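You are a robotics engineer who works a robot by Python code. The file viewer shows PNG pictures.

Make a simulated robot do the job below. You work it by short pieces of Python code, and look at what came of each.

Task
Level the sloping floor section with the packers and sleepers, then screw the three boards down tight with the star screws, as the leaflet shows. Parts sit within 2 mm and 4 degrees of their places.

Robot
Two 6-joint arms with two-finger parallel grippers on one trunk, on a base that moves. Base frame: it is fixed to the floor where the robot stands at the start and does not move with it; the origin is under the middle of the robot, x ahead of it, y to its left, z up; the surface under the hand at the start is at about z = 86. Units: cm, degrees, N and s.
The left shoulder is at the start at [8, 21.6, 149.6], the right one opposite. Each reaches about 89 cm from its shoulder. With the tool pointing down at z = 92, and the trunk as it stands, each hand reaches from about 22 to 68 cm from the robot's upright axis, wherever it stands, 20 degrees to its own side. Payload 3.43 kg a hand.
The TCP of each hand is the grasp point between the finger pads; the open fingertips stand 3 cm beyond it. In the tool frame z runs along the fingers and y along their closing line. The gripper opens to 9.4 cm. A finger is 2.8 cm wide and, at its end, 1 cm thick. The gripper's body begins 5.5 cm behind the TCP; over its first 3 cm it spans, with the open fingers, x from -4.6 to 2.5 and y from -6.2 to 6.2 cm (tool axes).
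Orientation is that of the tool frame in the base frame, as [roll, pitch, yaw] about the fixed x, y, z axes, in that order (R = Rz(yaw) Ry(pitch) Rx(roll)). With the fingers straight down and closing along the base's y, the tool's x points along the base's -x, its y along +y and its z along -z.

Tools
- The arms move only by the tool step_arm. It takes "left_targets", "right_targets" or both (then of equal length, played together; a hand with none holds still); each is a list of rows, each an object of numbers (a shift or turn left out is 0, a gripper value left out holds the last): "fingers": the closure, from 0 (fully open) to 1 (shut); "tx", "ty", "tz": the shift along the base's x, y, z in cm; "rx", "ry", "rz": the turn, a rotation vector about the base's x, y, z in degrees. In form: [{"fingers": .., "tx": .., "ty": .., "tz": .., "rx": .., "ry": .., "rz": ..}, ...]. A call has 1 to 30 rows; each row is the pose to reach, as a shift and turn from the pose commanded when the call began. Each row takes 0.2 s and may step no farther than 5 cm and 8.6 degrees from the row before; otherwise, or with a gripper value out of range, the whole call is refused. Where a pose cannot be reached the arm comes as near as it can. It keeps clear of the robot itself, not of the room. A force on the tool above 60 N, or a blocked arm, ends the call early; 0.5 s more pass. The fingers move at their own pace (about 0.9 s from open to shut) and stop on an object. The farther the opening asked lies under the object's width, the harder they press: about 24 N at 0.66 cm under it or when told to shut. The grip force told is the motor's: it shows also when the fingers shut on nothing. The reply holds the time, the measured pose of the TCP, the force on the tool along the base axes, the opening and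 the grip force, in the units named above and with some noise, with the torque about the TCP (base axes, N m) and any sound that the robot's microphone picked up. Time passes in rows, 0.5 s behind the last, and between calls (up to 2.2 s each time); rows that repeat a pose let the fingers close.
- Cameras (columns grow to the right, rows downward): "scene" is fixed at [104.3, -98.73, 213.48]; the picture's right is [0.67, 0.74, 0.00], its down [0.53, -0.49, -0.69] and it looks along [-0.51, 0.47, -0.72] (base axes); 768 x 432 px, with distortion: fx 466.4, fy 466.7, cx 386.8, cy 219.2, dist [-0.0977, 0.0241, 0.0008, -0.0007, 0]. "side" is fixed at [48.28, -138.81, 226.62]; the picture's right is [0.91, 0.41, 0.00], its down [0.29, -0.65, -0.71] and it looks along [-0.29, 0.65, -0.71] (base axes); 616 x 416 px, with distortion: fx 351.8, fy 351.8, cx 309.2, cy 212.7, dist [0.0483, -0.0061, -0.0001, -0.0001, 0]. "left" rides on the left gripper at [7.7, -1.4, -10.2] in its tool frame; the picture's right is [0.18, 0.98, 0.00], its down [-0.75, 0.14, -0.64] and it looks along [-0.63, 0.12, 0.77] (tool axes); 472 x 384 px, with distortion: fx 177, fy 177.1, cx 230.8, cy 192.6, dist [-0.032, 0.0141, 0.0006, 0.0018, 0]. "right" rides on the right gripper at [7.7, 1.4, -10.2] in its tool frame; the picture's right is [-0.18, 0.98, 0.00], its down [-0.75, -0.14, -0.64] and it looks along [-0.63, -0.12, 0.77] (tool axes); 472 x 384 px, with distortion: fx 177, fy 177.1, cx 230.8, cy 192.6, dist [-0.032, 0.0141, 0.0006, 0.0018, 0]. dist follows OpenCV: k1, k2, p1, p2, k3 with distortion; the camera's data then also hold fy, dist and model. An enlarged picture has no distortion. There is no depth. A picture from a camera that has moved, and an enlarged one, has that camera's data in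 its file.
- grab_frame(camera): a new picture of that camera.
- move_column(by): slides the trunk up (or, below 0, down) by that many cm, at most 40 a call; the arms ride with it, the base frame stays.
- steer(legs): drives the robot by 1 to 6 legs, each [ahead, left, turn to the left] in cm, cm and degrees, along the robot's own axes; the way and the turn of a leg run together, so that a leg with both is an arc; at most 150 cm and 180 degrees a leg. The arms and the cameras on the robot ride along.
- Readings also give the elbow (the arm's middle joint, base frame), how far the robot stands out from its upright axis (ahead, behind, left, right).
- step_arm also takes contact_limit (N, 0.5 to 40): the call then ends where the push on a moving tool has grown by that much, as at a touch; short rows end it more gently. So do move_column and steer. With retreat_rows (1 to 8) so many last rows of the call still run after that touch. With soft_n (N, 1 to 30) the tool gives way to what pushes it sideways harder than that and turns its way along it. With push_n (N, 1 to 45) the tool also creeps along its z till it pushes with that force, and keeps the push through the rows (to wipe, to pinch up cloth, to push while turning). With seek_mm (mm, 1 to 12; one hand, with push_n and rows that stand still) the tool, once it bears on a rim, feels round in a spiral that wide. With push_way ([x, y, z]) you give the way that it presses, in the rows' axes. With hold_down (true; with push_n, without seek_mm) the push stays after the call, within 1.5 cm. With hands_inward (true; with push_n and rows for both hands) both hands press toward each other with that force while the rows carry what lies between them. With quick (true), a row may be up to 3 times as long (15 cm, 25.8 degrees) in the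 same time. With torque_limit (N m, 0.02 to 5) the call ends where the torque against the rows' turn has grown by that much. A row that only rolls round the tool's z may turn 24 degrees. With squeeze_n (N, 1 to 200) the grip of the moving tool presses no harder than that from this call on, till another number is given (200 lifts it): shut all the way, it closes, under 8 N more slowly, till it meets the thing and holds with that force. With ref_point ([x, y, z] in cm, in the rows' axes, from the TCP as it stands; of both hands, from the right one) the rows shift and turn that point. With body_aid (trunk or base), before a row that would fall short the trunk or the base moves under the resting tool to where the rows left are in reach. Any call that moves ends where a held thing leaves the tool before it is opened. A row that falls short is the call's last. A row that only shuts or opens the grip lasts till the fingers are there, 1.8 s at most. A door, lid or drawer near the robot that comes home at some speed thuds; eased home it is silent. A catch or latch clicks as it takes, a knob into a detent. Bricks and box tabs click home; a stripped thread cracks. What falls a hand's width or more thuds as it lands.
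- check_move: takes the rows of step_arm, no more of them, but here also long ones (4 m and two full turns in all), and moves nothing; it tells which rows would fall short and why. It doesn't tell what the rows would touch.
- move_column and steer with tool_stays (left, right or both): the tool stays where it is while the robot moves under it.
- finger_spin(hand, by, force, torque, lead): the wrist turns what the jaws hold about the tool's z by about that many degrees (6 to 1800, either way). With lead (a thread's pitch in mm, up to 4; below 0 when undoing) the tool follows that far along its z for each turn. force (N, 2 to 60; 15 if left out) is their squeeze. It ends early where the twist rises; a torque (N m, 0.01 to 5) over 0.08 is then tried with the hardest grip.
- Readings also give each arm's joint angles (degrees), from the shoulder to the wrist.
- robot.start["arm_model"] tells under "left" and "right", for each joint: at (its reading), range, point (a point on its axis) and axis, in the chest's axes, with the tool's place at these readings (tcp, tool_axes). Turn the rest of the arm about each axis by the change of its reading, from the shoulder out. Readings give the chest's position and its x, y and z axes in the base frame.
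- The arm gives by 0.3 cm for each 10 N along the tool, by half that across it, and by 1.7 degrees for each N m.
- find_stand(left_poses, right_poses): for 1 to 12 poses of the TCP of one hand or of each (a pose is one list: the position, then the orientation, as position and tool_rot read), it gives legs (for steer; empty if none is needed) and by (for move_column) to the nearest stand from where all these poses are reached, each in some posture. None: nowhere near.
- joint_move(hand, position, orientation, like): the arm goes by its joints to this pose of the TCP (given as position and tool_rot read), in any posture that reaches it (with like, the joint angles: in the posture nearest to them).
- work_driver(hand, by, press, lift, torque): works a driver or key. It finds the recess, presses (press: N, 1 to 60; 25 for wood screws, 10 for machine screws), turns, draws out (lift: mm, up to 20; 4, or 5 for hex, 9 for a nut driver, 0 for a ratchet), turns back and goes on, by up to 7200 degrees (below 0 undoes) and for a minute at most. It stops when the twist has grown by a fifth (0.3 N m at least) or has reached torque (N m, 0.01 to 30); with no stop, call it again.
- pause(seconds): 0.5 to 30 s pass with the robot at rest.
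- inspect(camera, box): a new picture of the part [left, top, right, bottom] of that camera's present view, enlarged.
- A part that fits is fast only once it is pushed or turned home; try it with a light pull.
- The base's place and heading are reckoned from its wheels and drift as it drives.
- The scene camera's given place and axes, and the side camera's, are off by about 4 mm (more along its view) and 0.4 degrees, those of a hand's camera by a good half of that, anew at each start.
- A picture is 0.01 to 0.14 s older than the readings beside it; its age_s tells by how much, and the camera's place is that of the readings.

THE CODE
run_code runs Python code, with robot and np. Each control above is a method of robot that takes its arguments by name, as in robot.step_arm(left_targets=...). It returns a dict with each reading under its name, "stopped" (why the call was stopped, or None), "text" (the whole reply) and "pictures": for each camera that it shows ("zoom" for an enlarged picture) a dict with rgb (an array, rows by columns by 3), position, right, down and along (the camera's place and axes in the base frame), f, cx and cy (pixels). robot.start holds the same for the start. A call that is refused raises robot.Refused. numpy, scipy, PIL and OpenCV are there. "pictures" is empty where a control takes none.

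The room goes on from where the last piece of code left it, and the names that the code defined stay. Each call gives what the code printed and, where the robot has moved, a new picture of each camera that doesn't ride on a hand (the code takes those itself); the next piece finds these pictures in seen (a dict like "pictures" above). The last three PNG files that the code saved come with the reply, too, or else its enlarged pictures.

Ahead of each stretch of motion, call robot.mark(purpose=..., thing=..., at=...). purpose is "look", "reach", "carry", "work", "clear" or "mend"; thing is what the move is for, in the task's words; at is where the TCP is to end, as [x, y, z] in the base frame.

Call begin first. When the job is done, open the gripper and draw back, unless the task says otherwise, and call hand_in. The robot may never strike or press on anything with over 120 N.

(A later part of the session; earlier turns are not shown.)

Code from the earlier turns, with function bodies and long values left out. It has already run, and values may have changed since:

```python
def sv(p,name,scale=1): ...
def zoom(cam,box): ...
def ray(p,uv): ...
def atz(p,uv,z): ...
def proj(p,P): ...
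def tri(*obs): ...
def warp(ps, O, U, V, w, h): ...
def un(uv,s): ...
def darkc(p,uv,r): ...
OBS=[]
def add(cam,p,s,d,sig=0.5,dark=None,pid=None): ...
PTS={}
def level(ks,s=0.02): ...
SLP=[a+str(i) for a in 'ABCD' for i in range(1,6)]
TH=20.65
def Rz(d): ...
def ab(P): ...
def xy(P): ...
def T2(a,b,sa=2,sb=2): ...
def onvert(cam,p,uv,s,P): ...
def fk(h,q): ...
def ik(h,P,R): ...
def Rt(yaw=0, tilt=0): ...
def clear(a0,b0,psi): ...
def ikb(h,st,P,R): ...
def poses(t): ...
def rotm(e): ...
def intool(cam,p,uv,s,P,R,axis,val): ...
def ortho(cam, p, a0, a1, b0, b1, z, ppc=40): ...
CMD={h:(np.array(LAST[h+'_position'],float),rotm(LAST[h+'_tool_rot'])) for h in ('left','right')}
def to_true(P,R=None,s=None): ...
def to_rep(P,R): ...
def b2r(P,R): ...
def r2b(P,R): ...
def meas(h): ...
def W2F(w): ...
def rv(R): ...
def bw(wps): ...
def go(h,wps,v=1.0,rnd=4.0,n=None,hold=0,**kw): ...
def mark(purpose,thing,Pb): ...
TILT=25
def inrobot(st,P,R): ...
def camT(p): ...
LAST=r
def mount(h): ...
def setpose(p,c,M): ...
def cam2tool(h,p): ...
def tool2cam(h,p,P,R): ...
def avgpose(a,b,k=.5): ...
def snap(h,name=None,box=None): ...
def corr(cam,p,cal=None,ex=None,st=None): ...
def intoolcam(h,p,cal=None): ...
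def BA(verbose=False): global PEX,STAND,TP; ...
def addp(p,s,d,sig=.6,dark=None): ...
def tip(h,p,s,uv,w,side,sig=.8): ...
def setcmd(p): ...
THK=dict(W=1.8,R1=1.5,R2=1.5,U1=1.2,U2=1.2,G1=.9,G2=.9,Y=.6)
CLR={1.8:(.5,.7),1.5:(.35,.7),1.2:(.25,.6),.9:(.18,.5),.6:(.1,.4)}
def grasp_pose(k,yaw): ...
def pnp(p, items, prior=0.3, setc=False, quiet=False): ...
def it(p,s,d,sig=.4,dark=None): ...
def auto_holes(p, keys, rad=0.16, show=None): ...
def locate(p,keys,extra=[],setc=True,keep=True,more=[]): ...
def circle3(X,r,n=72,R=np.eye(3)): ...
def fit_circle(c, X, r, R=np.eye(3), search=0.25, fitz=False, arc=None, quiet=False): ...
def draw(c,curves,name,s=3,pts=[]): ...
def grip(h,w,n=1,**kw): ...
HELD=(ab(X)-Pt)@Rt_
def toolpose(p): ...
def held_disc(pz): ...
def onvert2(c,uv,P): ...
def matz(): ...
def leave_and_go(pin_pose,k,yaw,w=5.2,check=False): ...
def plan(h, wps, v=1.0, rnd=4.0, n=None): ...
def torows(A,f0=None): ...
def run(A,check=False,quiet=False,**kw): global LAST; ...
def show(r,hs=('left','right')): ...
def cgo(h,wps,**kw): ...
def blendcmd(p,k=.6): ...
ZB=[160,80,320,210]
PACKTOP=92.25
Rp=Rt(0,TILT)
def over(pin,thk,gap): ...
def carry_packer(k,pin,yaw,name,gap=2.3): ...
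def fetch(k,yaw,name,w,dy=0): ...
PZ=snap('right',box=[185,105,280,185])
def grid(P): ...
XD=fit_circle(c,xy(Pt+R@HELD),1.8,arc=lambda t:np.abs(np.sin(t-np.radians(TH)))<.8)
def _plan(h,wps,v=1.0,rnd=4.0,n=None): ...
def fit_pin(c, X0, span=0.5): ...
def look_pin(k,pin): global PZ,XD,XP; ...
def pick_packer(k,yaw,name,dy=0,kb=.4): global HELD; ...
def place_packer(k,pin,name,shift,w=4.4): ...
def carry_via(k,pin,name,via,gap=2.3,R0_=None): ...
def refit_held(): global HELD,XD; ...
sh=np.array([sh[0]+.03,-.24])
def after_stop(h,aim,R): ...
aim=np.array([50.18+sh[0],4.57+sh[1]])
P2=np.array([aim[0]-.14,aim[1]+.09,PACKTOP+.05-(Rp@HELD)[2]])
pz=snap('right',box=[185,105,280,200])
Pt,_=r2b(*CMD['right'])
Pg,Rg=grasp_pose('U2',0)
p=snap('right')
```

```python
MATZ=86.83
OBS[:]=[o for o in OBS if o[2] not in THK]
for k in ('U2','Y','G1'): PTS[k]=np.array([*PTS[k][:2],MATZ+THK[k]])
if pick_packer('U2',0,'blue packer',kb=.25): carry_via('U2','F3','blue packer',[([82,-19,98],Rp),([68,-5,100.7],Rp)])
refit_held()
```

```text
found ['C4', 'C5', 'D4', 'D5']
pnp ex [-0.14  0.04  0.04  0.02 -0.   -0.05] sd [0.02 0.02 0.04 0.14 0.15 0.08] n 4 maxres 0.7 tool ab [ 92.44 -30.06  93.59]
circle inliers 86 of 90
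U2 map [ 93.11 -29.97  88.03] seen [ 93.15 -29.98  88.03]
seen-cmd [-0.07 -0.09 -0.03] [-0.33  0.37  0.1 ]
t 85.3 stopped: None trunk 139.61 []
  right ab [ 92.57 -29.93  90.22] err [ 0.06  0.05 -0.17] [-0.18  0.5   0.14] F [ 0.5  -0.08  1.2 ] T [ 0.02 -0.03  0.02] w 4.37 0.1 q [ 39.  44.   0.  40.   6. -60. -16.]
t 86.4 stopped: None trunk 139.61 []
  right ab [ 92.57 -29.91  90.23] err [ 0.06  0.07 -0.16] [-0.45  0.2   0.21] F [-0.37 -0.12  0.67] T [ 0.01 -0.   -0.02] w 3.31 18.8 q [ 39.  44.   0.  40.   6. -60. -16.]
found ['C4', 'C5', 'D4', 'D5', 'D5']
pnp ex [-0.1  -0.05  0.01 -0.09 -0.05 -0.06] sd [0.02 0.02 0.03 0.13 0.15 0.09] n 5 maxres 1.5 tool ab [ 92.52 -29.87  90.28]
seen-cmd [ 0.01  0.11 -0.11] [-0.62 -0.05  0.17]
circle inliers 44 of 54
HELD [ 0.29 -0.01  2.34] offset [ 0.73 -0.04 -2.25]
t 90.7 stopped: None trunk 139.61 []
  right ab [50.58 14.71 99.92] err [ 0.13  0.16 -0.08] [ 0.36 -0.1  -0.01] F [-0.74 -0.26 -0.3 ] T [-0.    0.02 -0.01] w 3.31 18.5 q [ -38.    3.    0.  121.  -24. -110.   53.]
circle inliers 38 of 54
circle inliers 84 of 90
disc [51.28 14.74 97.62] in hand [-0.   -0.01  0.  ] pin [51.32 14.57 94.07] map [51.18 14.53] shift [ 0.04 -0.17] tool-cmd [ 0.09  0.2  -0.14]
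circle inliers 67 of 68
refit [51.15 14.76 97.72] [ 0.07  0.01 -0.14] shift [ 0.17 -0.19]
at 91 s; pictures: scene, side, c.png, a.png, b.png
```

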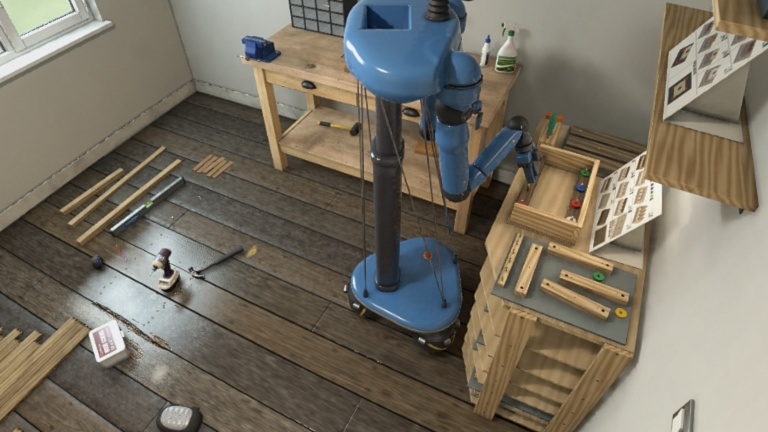

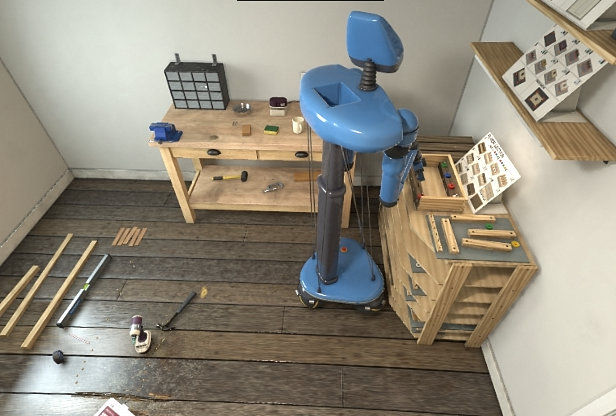

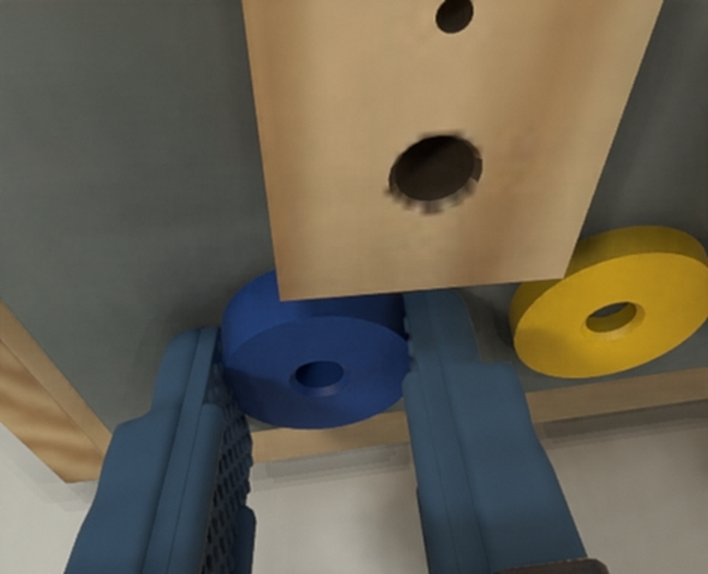

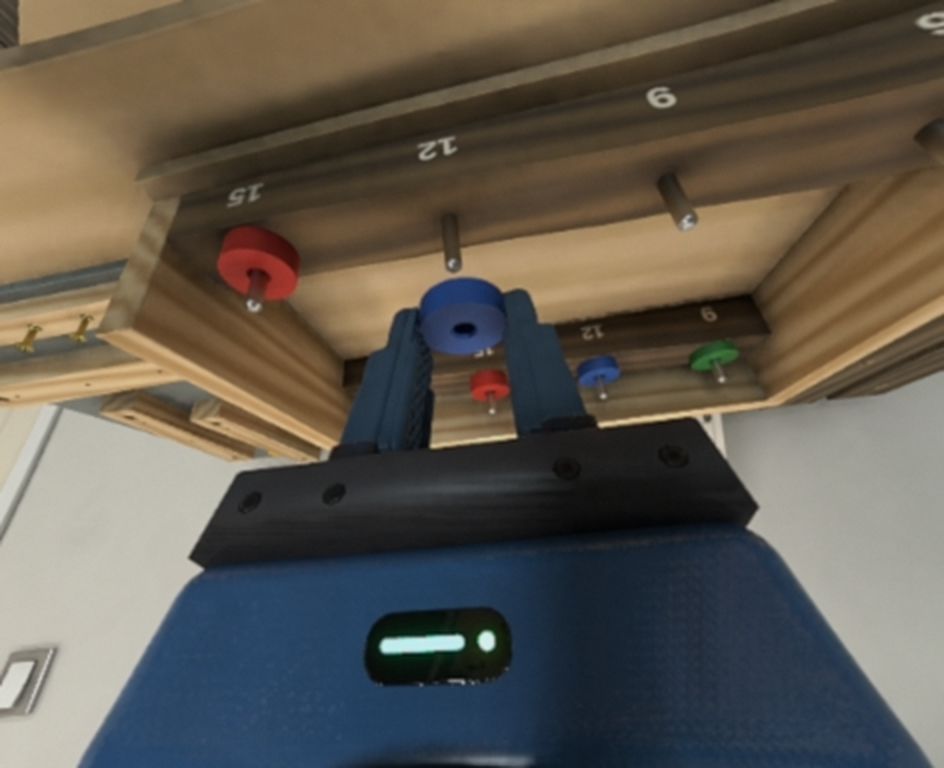

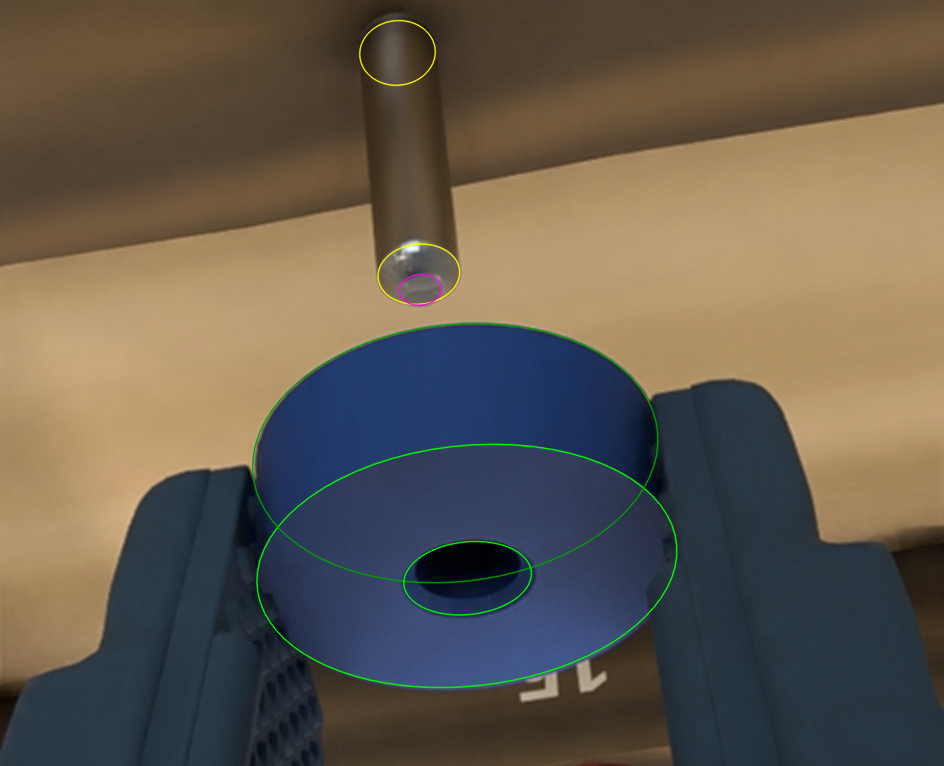

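```python
def place_packer(k,pin,name,shift,w=4.4):
    Pt,R=r2b(*CMD['right'])
    P1=Pt+[shift[0],shift[1],-1.0]; P2=P1.copy(); P2[2]=PACKTOP+.04-(Rp@HELD)[2]
    mark('carry',name,P2)
    r=cgo('right',[(P1,Rp),(P2,Rp)],v=.3,rnd=.5,contact_limit=10)
    if r['stopped']: after_stop('right',P2,Rp)
    pz=snap('right',box=[185,105,280,200]); sv(pz,'c.png',1.5)
    z=toolpose(pz)[0][2]; print('above seat',round(z-P2[2],2))
    if z-P2[2]>.35: return False
    mark('clear',name,P2+[0,0,6]); grip('right',w); return True
if place_packer('U2','F3','blue packer',(.1,-.09)):
    Pt,_=r2b(*CMD['right']); Pg,Rg=grasp_pose('G1',90); print(Pg)
    mark('reach','green packer',Pg)
    cgo('right',[([Pt[0],Pt[1],99.6],Rp),([60,5,100.6],Rt(12,TILT)),([73,-6.5,100.3],Rt(45,TILT)),(Pg+[-1,0,6],Rt(83,TILT)),(Pg+[0,0,3.4],Rg)],v=.95,rnd=3)
    p=snap('right'); sv(p,'a.png',2)
```

```text
t 93.3 stopped: None trunk 139.48 []
  right ab [50.52 14.44 94.38] err [-0.03 -0.01 -0.05] [ 0.36 -0.2  -0.01] F [-1.2   1.63  4.5 ] T [-0.02 -0.02  0.01] w 3.3 17.9 q [ -38.   -0.    0.  115.  -23. -101.   57.]
above seat -0.04
t 94.5 stopped: None trunk 139.56 []
  right ab [50.55 14.48 94.38] err [-0.01  0.02 -0.05] [ 0.18 -0.1   0.1 ] F [-0.5  -0.13  0.56] T [0.01 0.04 0.01] w 4.4 0.1 q [ -38.   -0.    0.  114.  -23. -101.   57.]
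[ 84.32 -13.3   90.32]
t 98.4 stopped: None trunk 139.56 []
  right ab [ 84.27 -13.28  93.88] err [-0.04  0.02  0.16] [-0.1   0.18  0.1 ] F [-0.15  0.16  0.2 ] T [-0.02  0.02  0.03] w 4.4 0.1 q [ 31.  40.   0.  54.  25. -96. -94.]
at 98 s; pictures: scene, side, c.png, a.png
```

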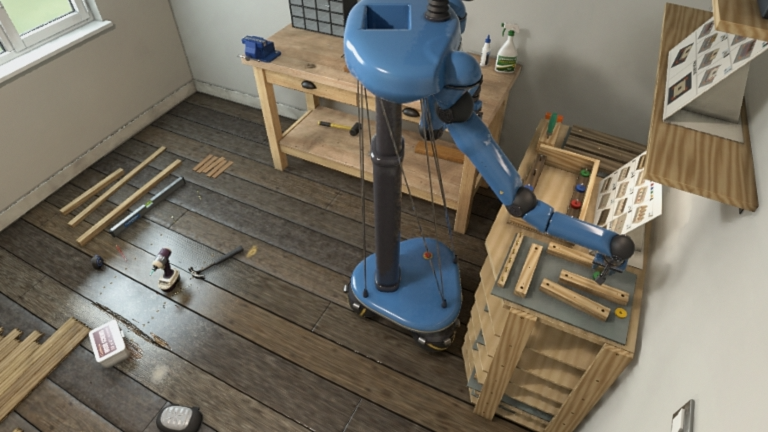

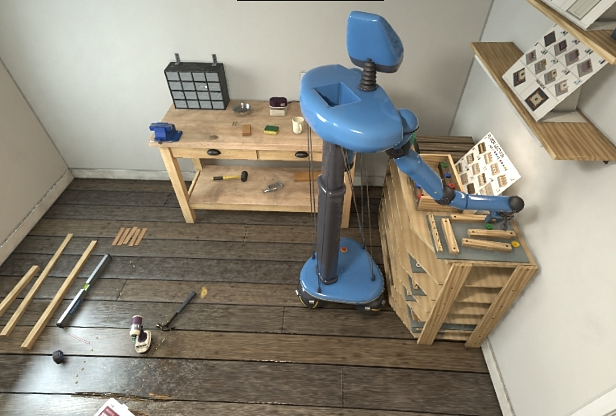

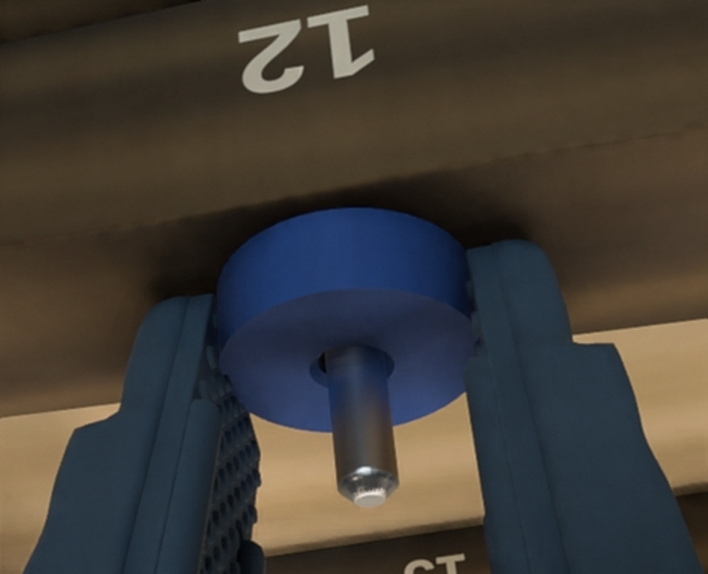

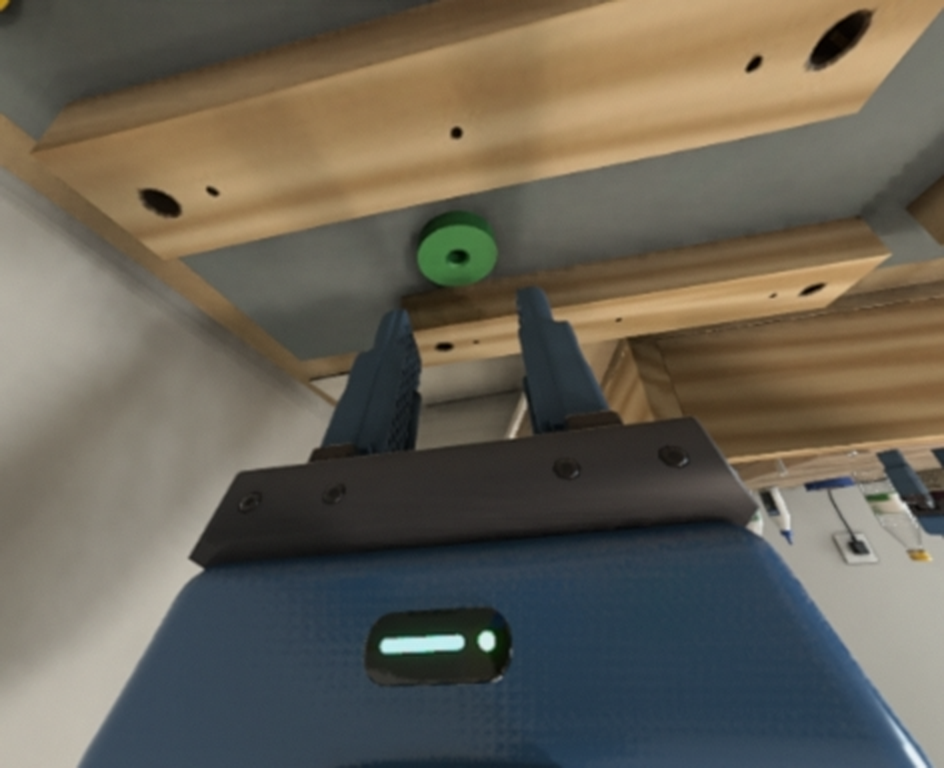

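```python
p=snap('right'); pz=snap('right',box=ZB); locate(p,SLP,more=[pz],setc=False,keep=True)
if pick_packer('G1',90,'green packer',kb=.3): carry_via('G1','F2','green packer',[([76,-7,100.3],Rt(58,TILT)),([65,5,100.6],Rt(28,TILT))])
refit_held()
```

```text
found ['B1', 'B3', 'B4', 'B5', 'C2', 'C3', 'C4', 'C5', 'B3', 'B4', 'B5']
pnp ex [ 0.1  -0.07  0.   -0.03  0.07 -0.04] sd [0.01 0.01 0.01 0.07 0.07 0.05] n 11 maxres 1.6 tool ab [ 84.35 -13.42  93.85]
found ['B1', 'B3', 'B4', 'B5', 'C2', 'C3', 'C4', 'C5', 'B3', 'B4', 'B5']
pnp ex [ 0.1  -0.07 -0.   -0.03  0.07 -0.04] sd [0.01 0.01 0.01 0.07 0.07 0.05] n 11 maxres 1.6 tool ab [ 84.35 -13.42  93.85]
circle inliers 89 of 90
G1 map [ 84.32 -12.8   87.73] seen [ 84.33 -12.79  87.73]
seen-cmd [ 0.03 -0.11  0.13] [-0.2   0.13  0.06]
t 100.3 stopped: None trunk 139.56 []
  right ab [ 84.39 -13.47  90.22] err [ 0.08 -0.16 -0.1 ] [-0.1   0.09 -0.04] F [-0.3   1.18  1.7 ] T [-0.   -0.04  0.01] w 4.4 0.1 q [ 31.  41.   0.  46.  25. -89. -97.]
t 101.6 stopped: None trunk 139.56 []
  right ab [ 84.28 -13.37  90.22] err [-0.03 -0.07 -0.1 ] [-0.1  -0.    0.02] F [0.22 0.24 0.9 ] T [-0.03  0.   -0.01] w 3.52 23.4 q [ 31.  41.   0.  46.  25. -89. -97.]
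found ['B1', 'B5', 'C2', 'C3', 'C4', 'C5', 'B4', 'C3']
pnp ex [ 0.01 -0.08  0.02 -0.03  0.04 -0.01] sd [0.   0.01 0.01 0.06 0.07 0.04] n 8 maxres 1.3 tool ab [ 84.31 -13.51  90.24]
seen-cmd [-0.01 -0.21 -0.08] [-0.12  0.02 -0.01]
circle inliers 52 of 52
HELD [ 0.44 -0.01  2.56] offset [ 0.01  0.68 -2.51]
t 105.6 stopped: None trunk 139.56 []
  right ab [50.4  24.57 99.84] err [-0.1   0.04 -0.13] [-0.    0.   -0.08] F [0.59 0.42 0.9 ] T [ 0.   -0.02  0.01] w 3.52 23.8 q [ -44.   17.    0.  103.  -25. -109.   60.]
circle inliers 54 of 54
circle inliers 84 of 90
disc [51.12 24.56 97.31] in hand [ 0.    0.01 -0.  ] pin [51.2  24.52 94.07] map [51.18 24.52] shift [ 0.09 -0.04] tool-cmd [-0.06  0.04 -0.15]
circle inliers 68 of 68
refit [51.1  24.56 97.32] [ 0.01  0.01 -0.01] shift [ 0.1  -0.04]
at 106 s; pictures: scene, side, c.png, a.png, b.png
```

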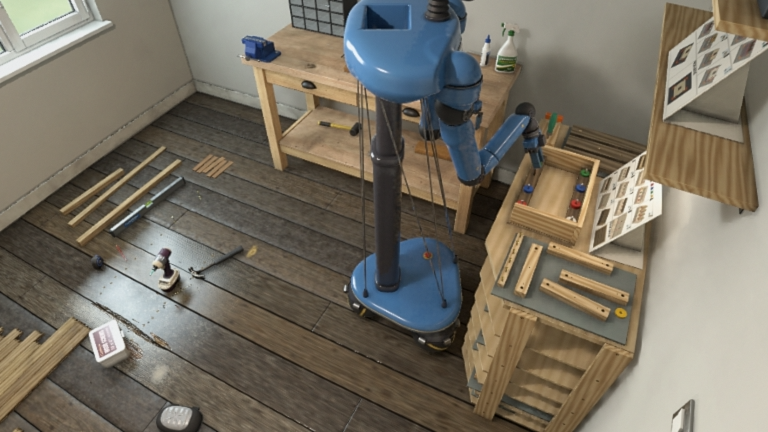

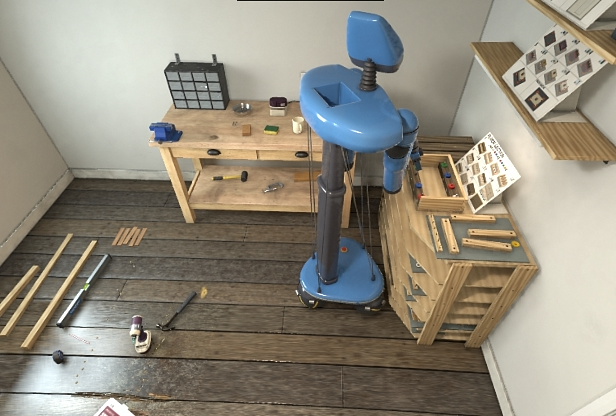

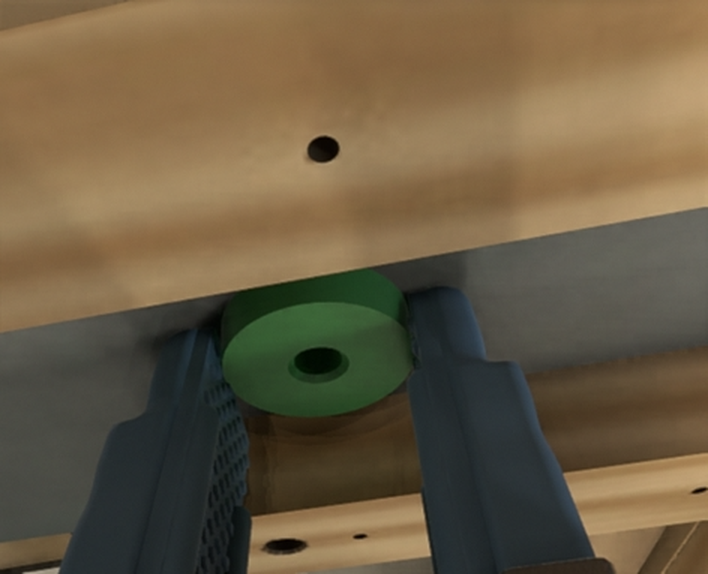

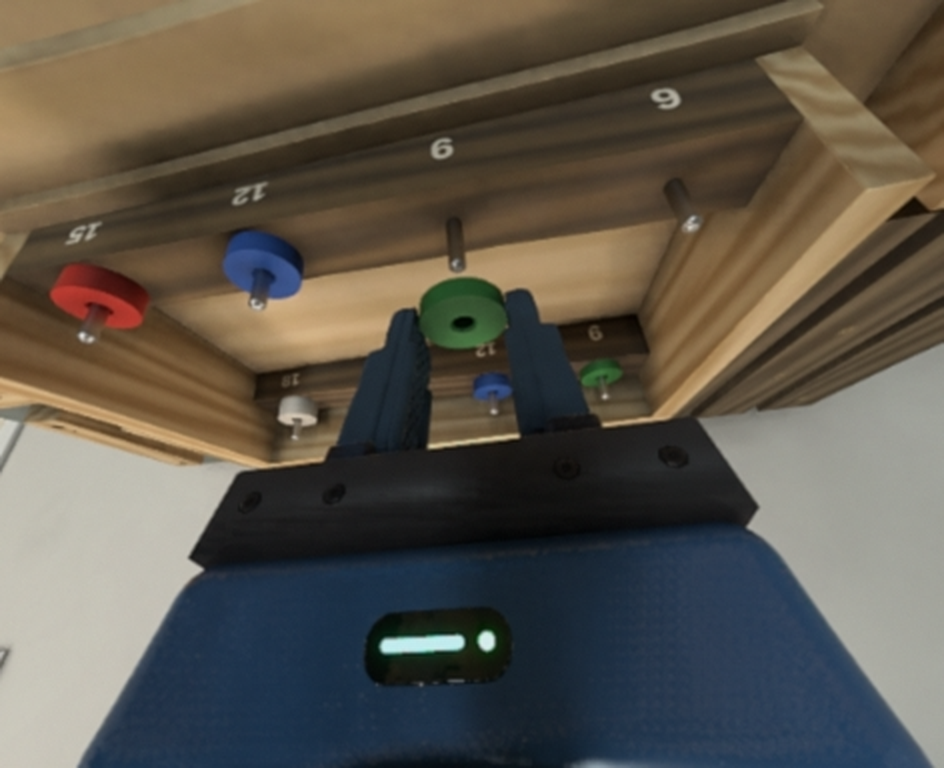

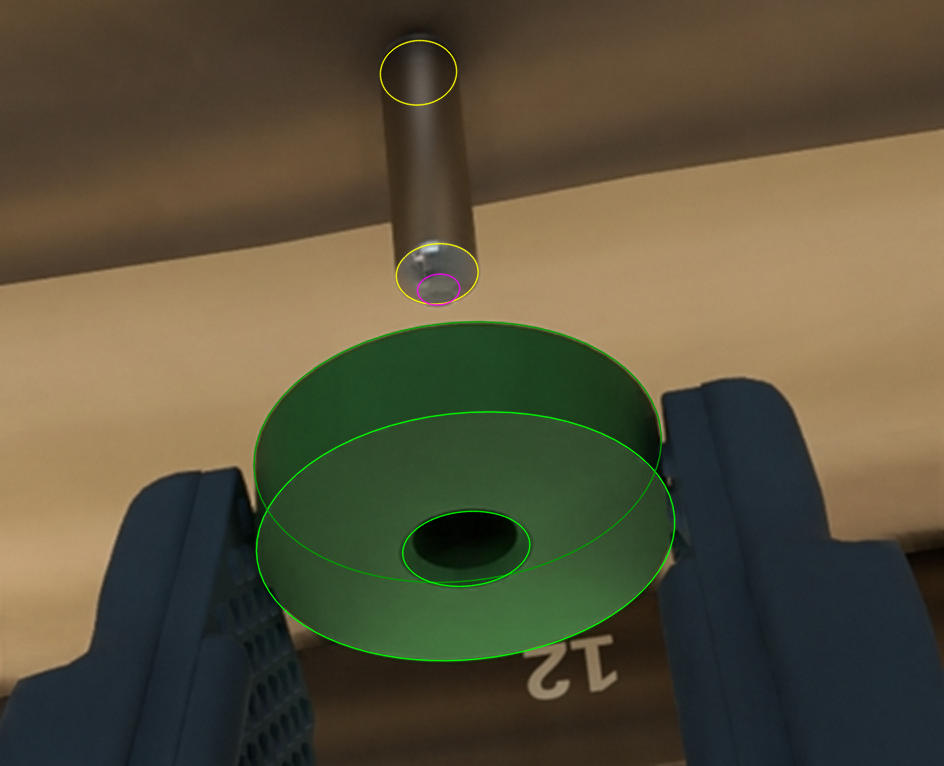

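```python
FZ1=snap('right','FZ1',[320,10,472,140]); FZ2=snap('right','FZ2',[0,100,160,230]); FZ3=PZ
if place_packer('G1','F2','green packer',(.06,-.02)):
    Pt,_=r2b(*CMD['right']); Pg,Rg=grasp_pose('Y',0); print(Pg)
    mark('reach','yellow packer',Pg)
    cgo('right',[([Pt[0],Pt[1],99.6],Rp),([62,6,100.6],Rp),([71,-6,100.3],Rp),(Pg+[-4,2.5,5.8],Rg),(Pg+[0,-.15,3.4],Rg)],v=.95,rnd=3)
    p=snap('right'); sv(p,'a.png',2); print(go('right',[(Pg,Rg)],check=True))
```

```text
t 107.7 stopped: stopped in row 4 (right hand): the force on the tool changed by as much as was asked; the commanded pose now lies on the row's line, as far along as the tool got trunk 139.5 ["stopped in row 4 (right hand): the force on the tool changed by as much as was asked; the commanded pose now lies on the row's line, as far along as the tool got"]
  right ab [50.56 24.61 97.38] err [0. 0. 0.] [0. 0. 0.] F [-2.23 -1.08 -0.4 ] T [-0.02  0.06 -0.02] w 3.52 23.1 q [ -44.   15.    0.  100.  -24. -105.   61.]
above seat 2.54
at 108 s; pictures: scene, side, c.png
```

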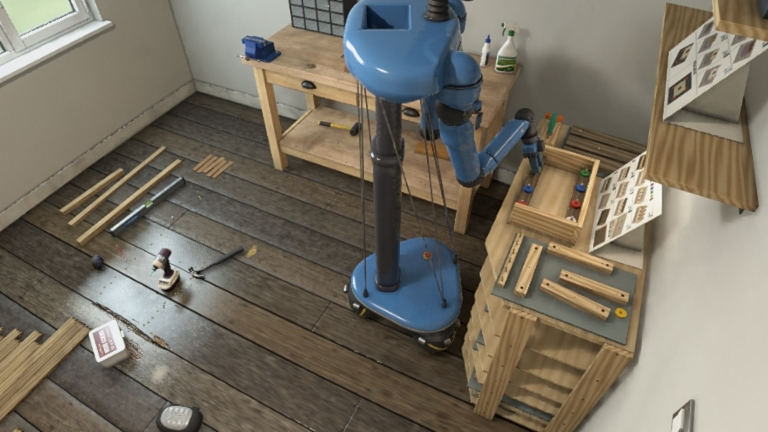

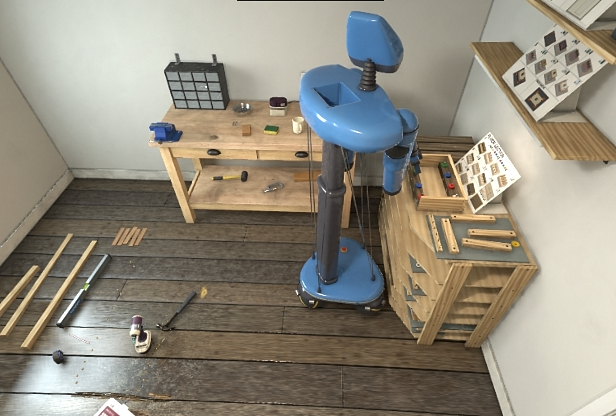

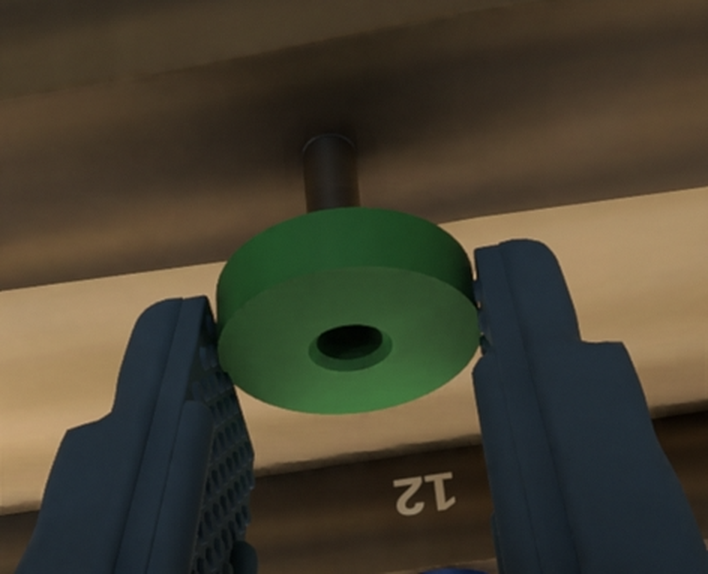

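```python
def finish_place(name,w=4.4):
    F=np.array(LAST['right_ft_force'])@Rz(TH); Pt,_=r2b(*CMD['right']); d=np.clip(F[:2]*.04,-.15,.15)
    P2=np.array([Pt[0]+d[0],Pt[1]+d[1],PACKTOP+.06-(Rp@HELD)[2]]); mark('carry',name,P2)
    r=go('right',[([P2[0],P2[1],Pt[2]-.3],Rp),(P2,Rp)],v=.3,rnd=.3,contact_limit=12)
    if r['stopped']: after_stop('right',P2,Rp)
    pz=snap('right',box=[185,105,280,200]); sv(pz,'c.png',1.5)
    z=toolpose(pz)[0][2]; print('above seat',round(z-P2[2],2))
    if z-P2[2]>.35: return False
    mark('clear',name,P2+[0,0,6]); grip('right',w); return True
if finish_place('green packer'):
    Pt,_=r2b(*CMD['right']); Pg,Rg=grasp_pose('Y',0); print(Pg)
    mark('reach','yellow packer',Pg)
    cgo('right',[([Pt[0],Pt[1],99.6],Rp),([62,6,100.6],Rp),([71,-6,100.3],Rp),(Pg+[-4,2.5,5.8],Rg),(Pg+[0,-.15,3.4],Rg)],v=.95,rnd=3)
    p=snap('right'); sv(p,'a.png',2); print(go('right',[(Pg,Rg)],check=True))
```

```text
t 109.2 stopped: None trunk 139.51 []
  right ab [50.49 24.66 94.83] err [0.02 0.19 0.02] [-0.    0.1   0.02] F [-2.25 -2.57  1.  ] T [-0.06  0.08 -0.02] w 3.52 23.4 q [ -44.   14.    0.   97.  -24. -101.   63.]
above seat 0.02
t 110.1 stopped: None trunk 139.64 []
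  right ab [50.52 24.63 94.78] err [ 0.05  0.17 -0.03] [-0.    0.1   0.02] F [-0.95 -0.5   0.44] T [ 0.04 -0.01  0.04] w 4.4 0.2 q [ -44.   14.    0.   97.  -24. -101.   63.]
[ 93.23 -24.4   90.24]
t 114.3 stopped: None trunk 139.64 []
  right ab [ 93.3  -24.5   93.74] err [0.07 0.05 0.1 ] [-0.    0.1   0.02] F [-0.66  0.25  0.3 ] T [-0.   -0.01  0.01] w 4.4 0.1 q [ 34.  41.   0.  51.   4. -68.  -9.]
True
at 114 s; pictures: scene, side, c.png, a.png
```

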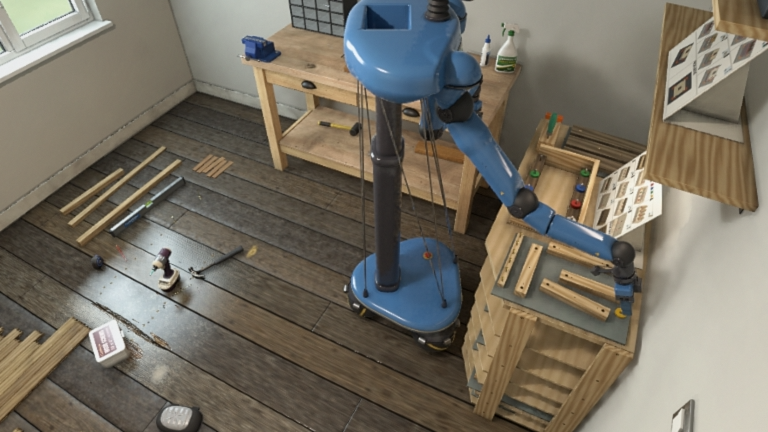

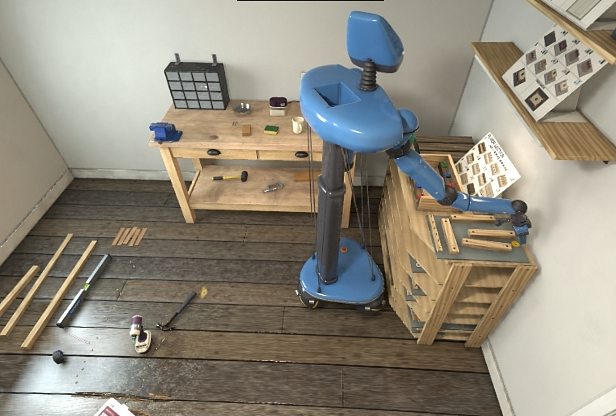

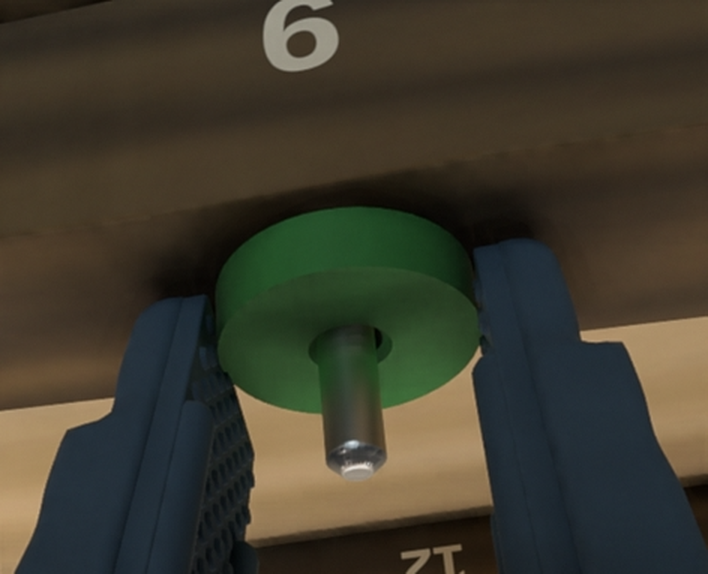

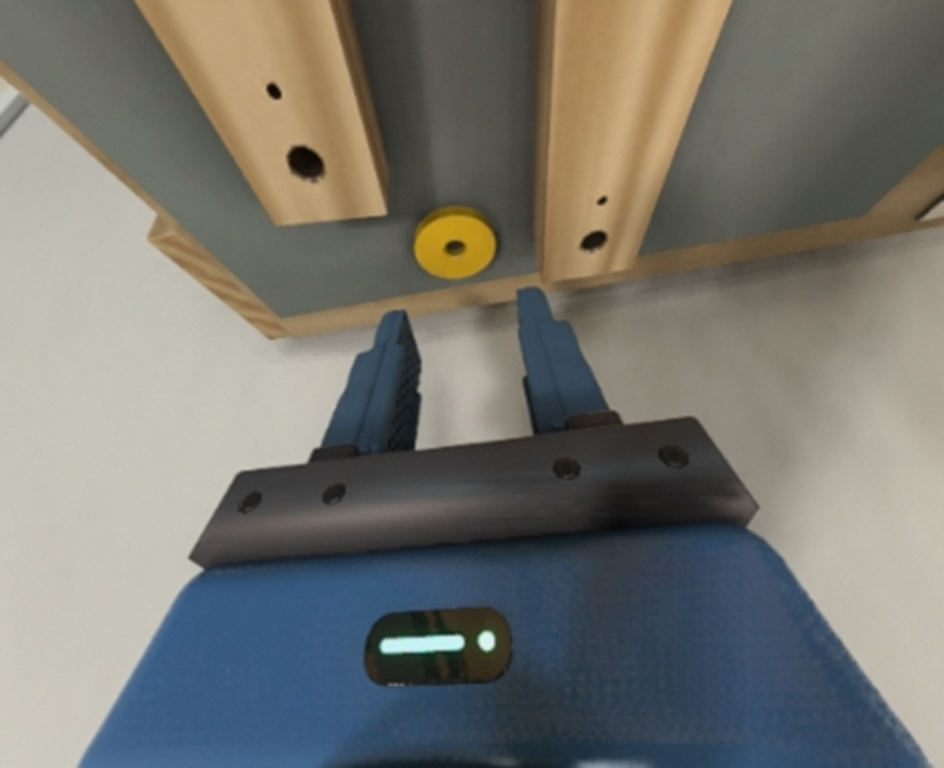

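```python
CLR[.6]=(.14,.45)
if pick_packer('Y',0,'yellow packer',dy=-.12,kb=.4): carry_via('Y','F1','yellow packer',[([82,-16,98],Rp),([72,-5,100.6],Rp),([64,8,100.6],Rp)])
refit_held()
```

```text
found ['C4', 'C5', 'D4', 'D5', 'C4', 'C5']
pnp ex [-0.05  0.   -0.01 -0.03 -0.04  0.05] sd [0.01 0.01 0.02 0.13 0.15 0.09] n 6 maxres 1.4 tool ab [ 93.36 -24.38  93.76]
circle inliers 90 of 90
Y map [ 93.63 -24.4   87.43] seen [ 93.68 -24.42  87.43]
seen-cmd [0.13 0.17 0.12] [-0.09  0.06  0.02]
t 116.2 stopped: None trunk 139.51 []
  right ab [ 93.18 -24.45  90.23] err [ 0.    0.07 -0.05] [-0.    0.1   0.02] F [-1.51 -0.61  2.4 ] T [ 0.03 -0.01  0.  ] w 4.42 0.0 q [ 34.  42.   0.  43.   4. -60. -10.]
t 117.7 stopped: None trunk 139.51 []
  right ab [ 93.17 -24.48  90.23] err [-0.01  0.04 -0.05] [ 0.   -0.1   0.02] F [-0.38 -0.45  2.73] T [ 0.07  0.03 -0.03] w 3.26 14.1 q [ 34.  42.   0.  43.   4. -60. -10.]
found ['C4', 'C5', 'D4', 'D5']
pnp ex [-0.11 -0.09  0.02  0.03 -0.02 -0.05] sd [0.01 0.01 0.02 0.13 0.15 0.11] n 4 maxres 1.0 tool ab [ 93.04 -24.53  90.24]
seen-cmd [-0.14 -0.01 -0.04] [ 0.05 -0.07 -0.03]
circle inliers 33 of 54
HELD [0.76 0.07 2.75] offset [ 0.47  0.07 -2.81]
t 122.5 stopped: None trunk 139.53 []
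  right ab [50.82 34.41 99.87] err [ 0.12 -0.02 -0.1 ] [ 0.   -0.1   0.02] F [-0.21  0.29  0.3 ] T [ 0.03 -0.01  0.01] w 3.26 14.3 q [ -48.   31.    0.   80.  -24. -102.   66.]
circle inliers 38 of 54
circle inliers 84 of 90
disc [51.35 34.56 97.05] in hand [-0.    0.03  0.  ] pin [51.14 34.48 94.07] map [51.18 34.5 ] shift [-0.21 -0.08] tool-cmd [ 0.16  0.03 -0.11]
circle inliers 56 of 68
refit [51.24 34.56 97.14] [ 0.05  0.03 -0.13] shift [-0.1  -0.08]
at 122 s; pictures: scene, side, c.png, a.png, b.png
```

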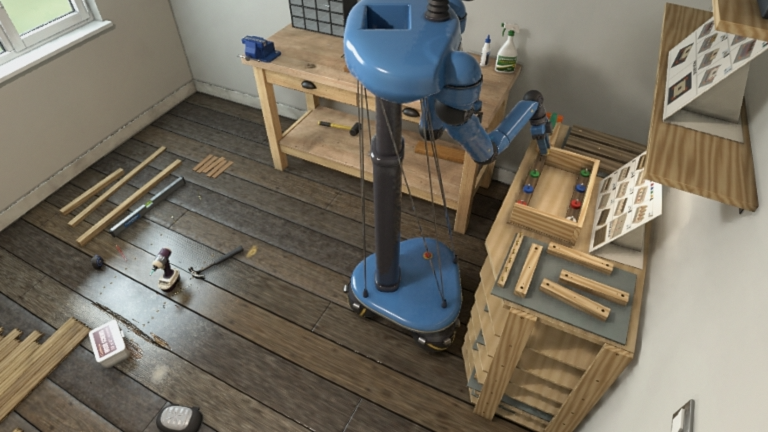

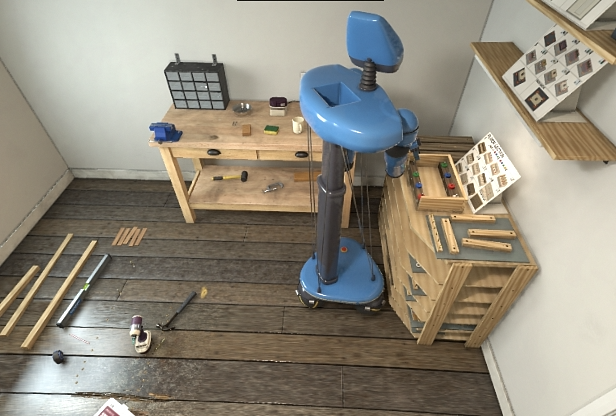

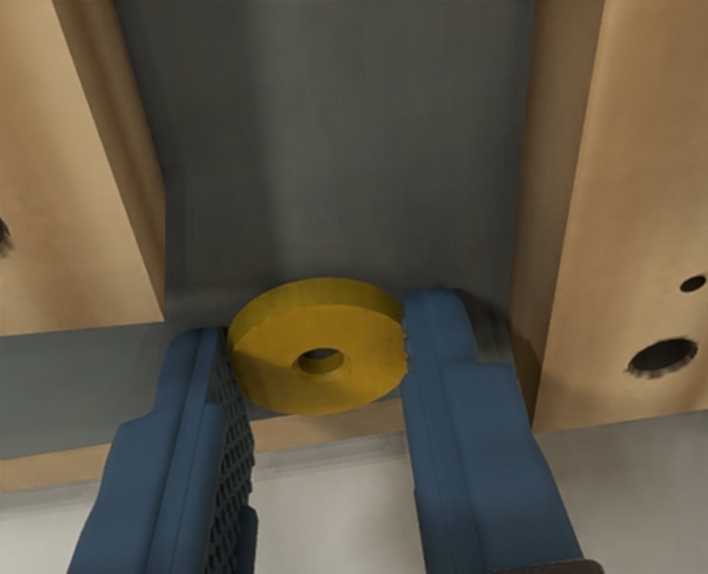

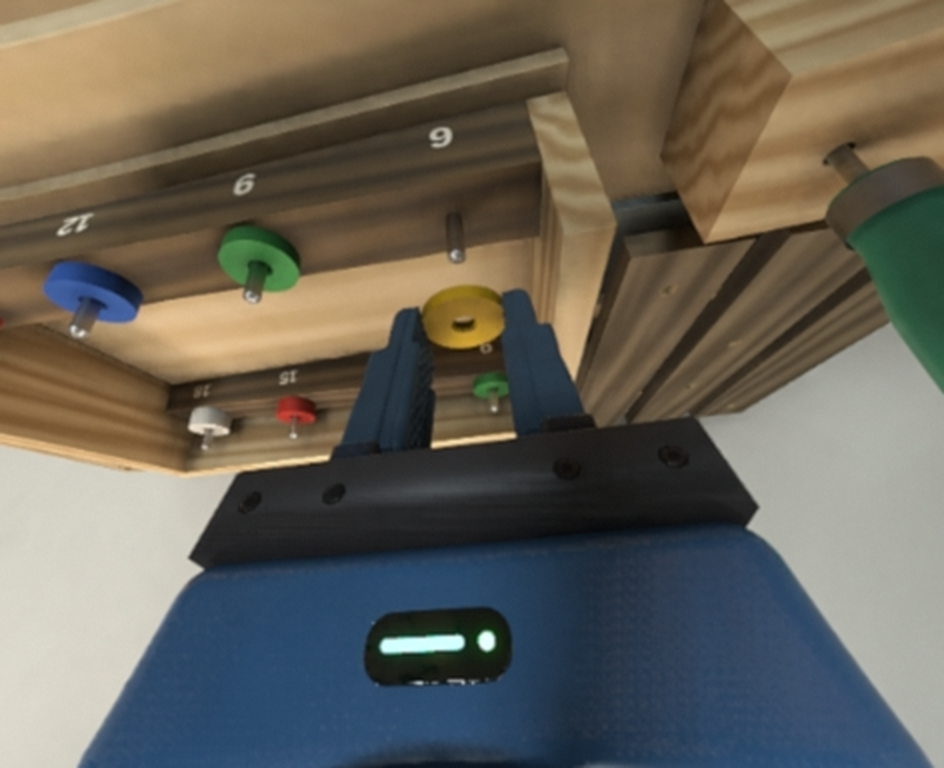

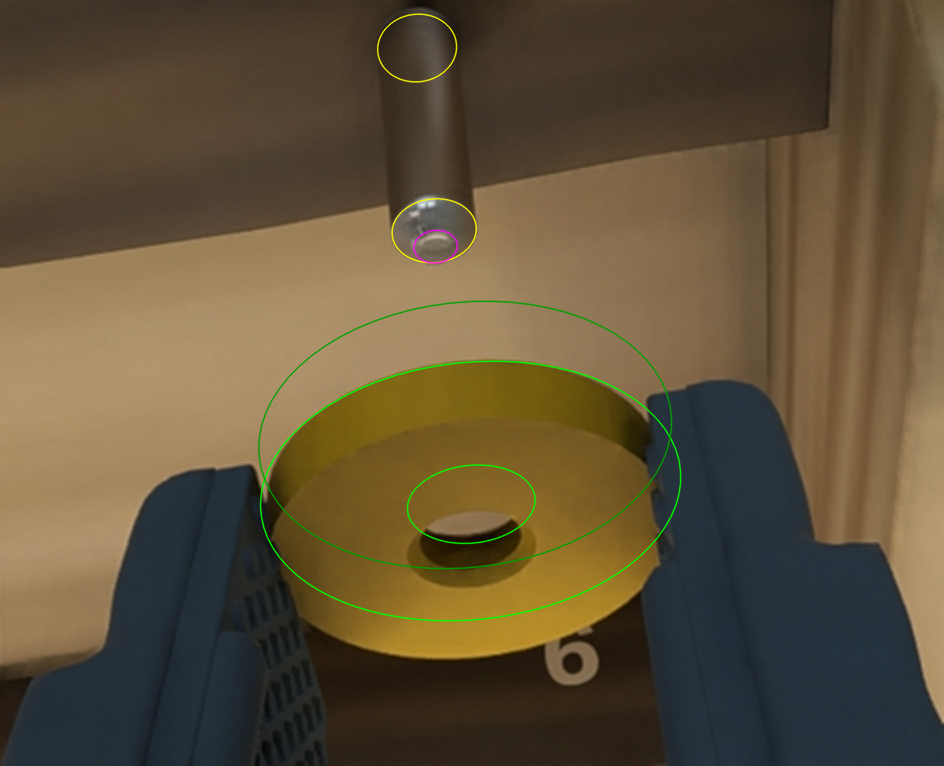

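```python
c=corr('right',PZ); Pt,R=toolpose(PZ); Z=np.array([0,0,1.])
X0=atz(c,un((471,550),2),97.05); print(ab(X0))
arc=lambda t:np.abs(np.sin(t-np.radians(TH)))<.93
X1=fit_circle(c,X0,1.8,search=.12,arc=arc); X2=fit_circle(c,X1,1.8,search=.12,fitz=True,arc=arc); X3=fit_circle(c,X0,.58,search=.08)
print(ab(X1),ab(X2),ab(X3),'pin',ab(XP),'tool',Pt)
draw(c,[(circle3(X2,1.8),(0,255,0)),(circle3(X2-.6*Z,1.8),(0,160,0)),(circle3(X2,.58),(0,255,0)),(circle3(X2-.6*Z,.45),(255,0,0))],'b.png',3)
sv(zoom('scene',[520,125,570,165]),'a.png',2)
```

```text
[52.   34.45 97.05]
circle inliers 62 of 68
circle inliers 62 of 68
circle inliers 87 of 90
[52.02 34.44 97.05] [52.   34.45 97.06] [52.   34.45 97.05] pin [51.14 34.48 94.07] tool [50.87 34.46 99.86]
at 122 s; pictures: b.png, a.png
```

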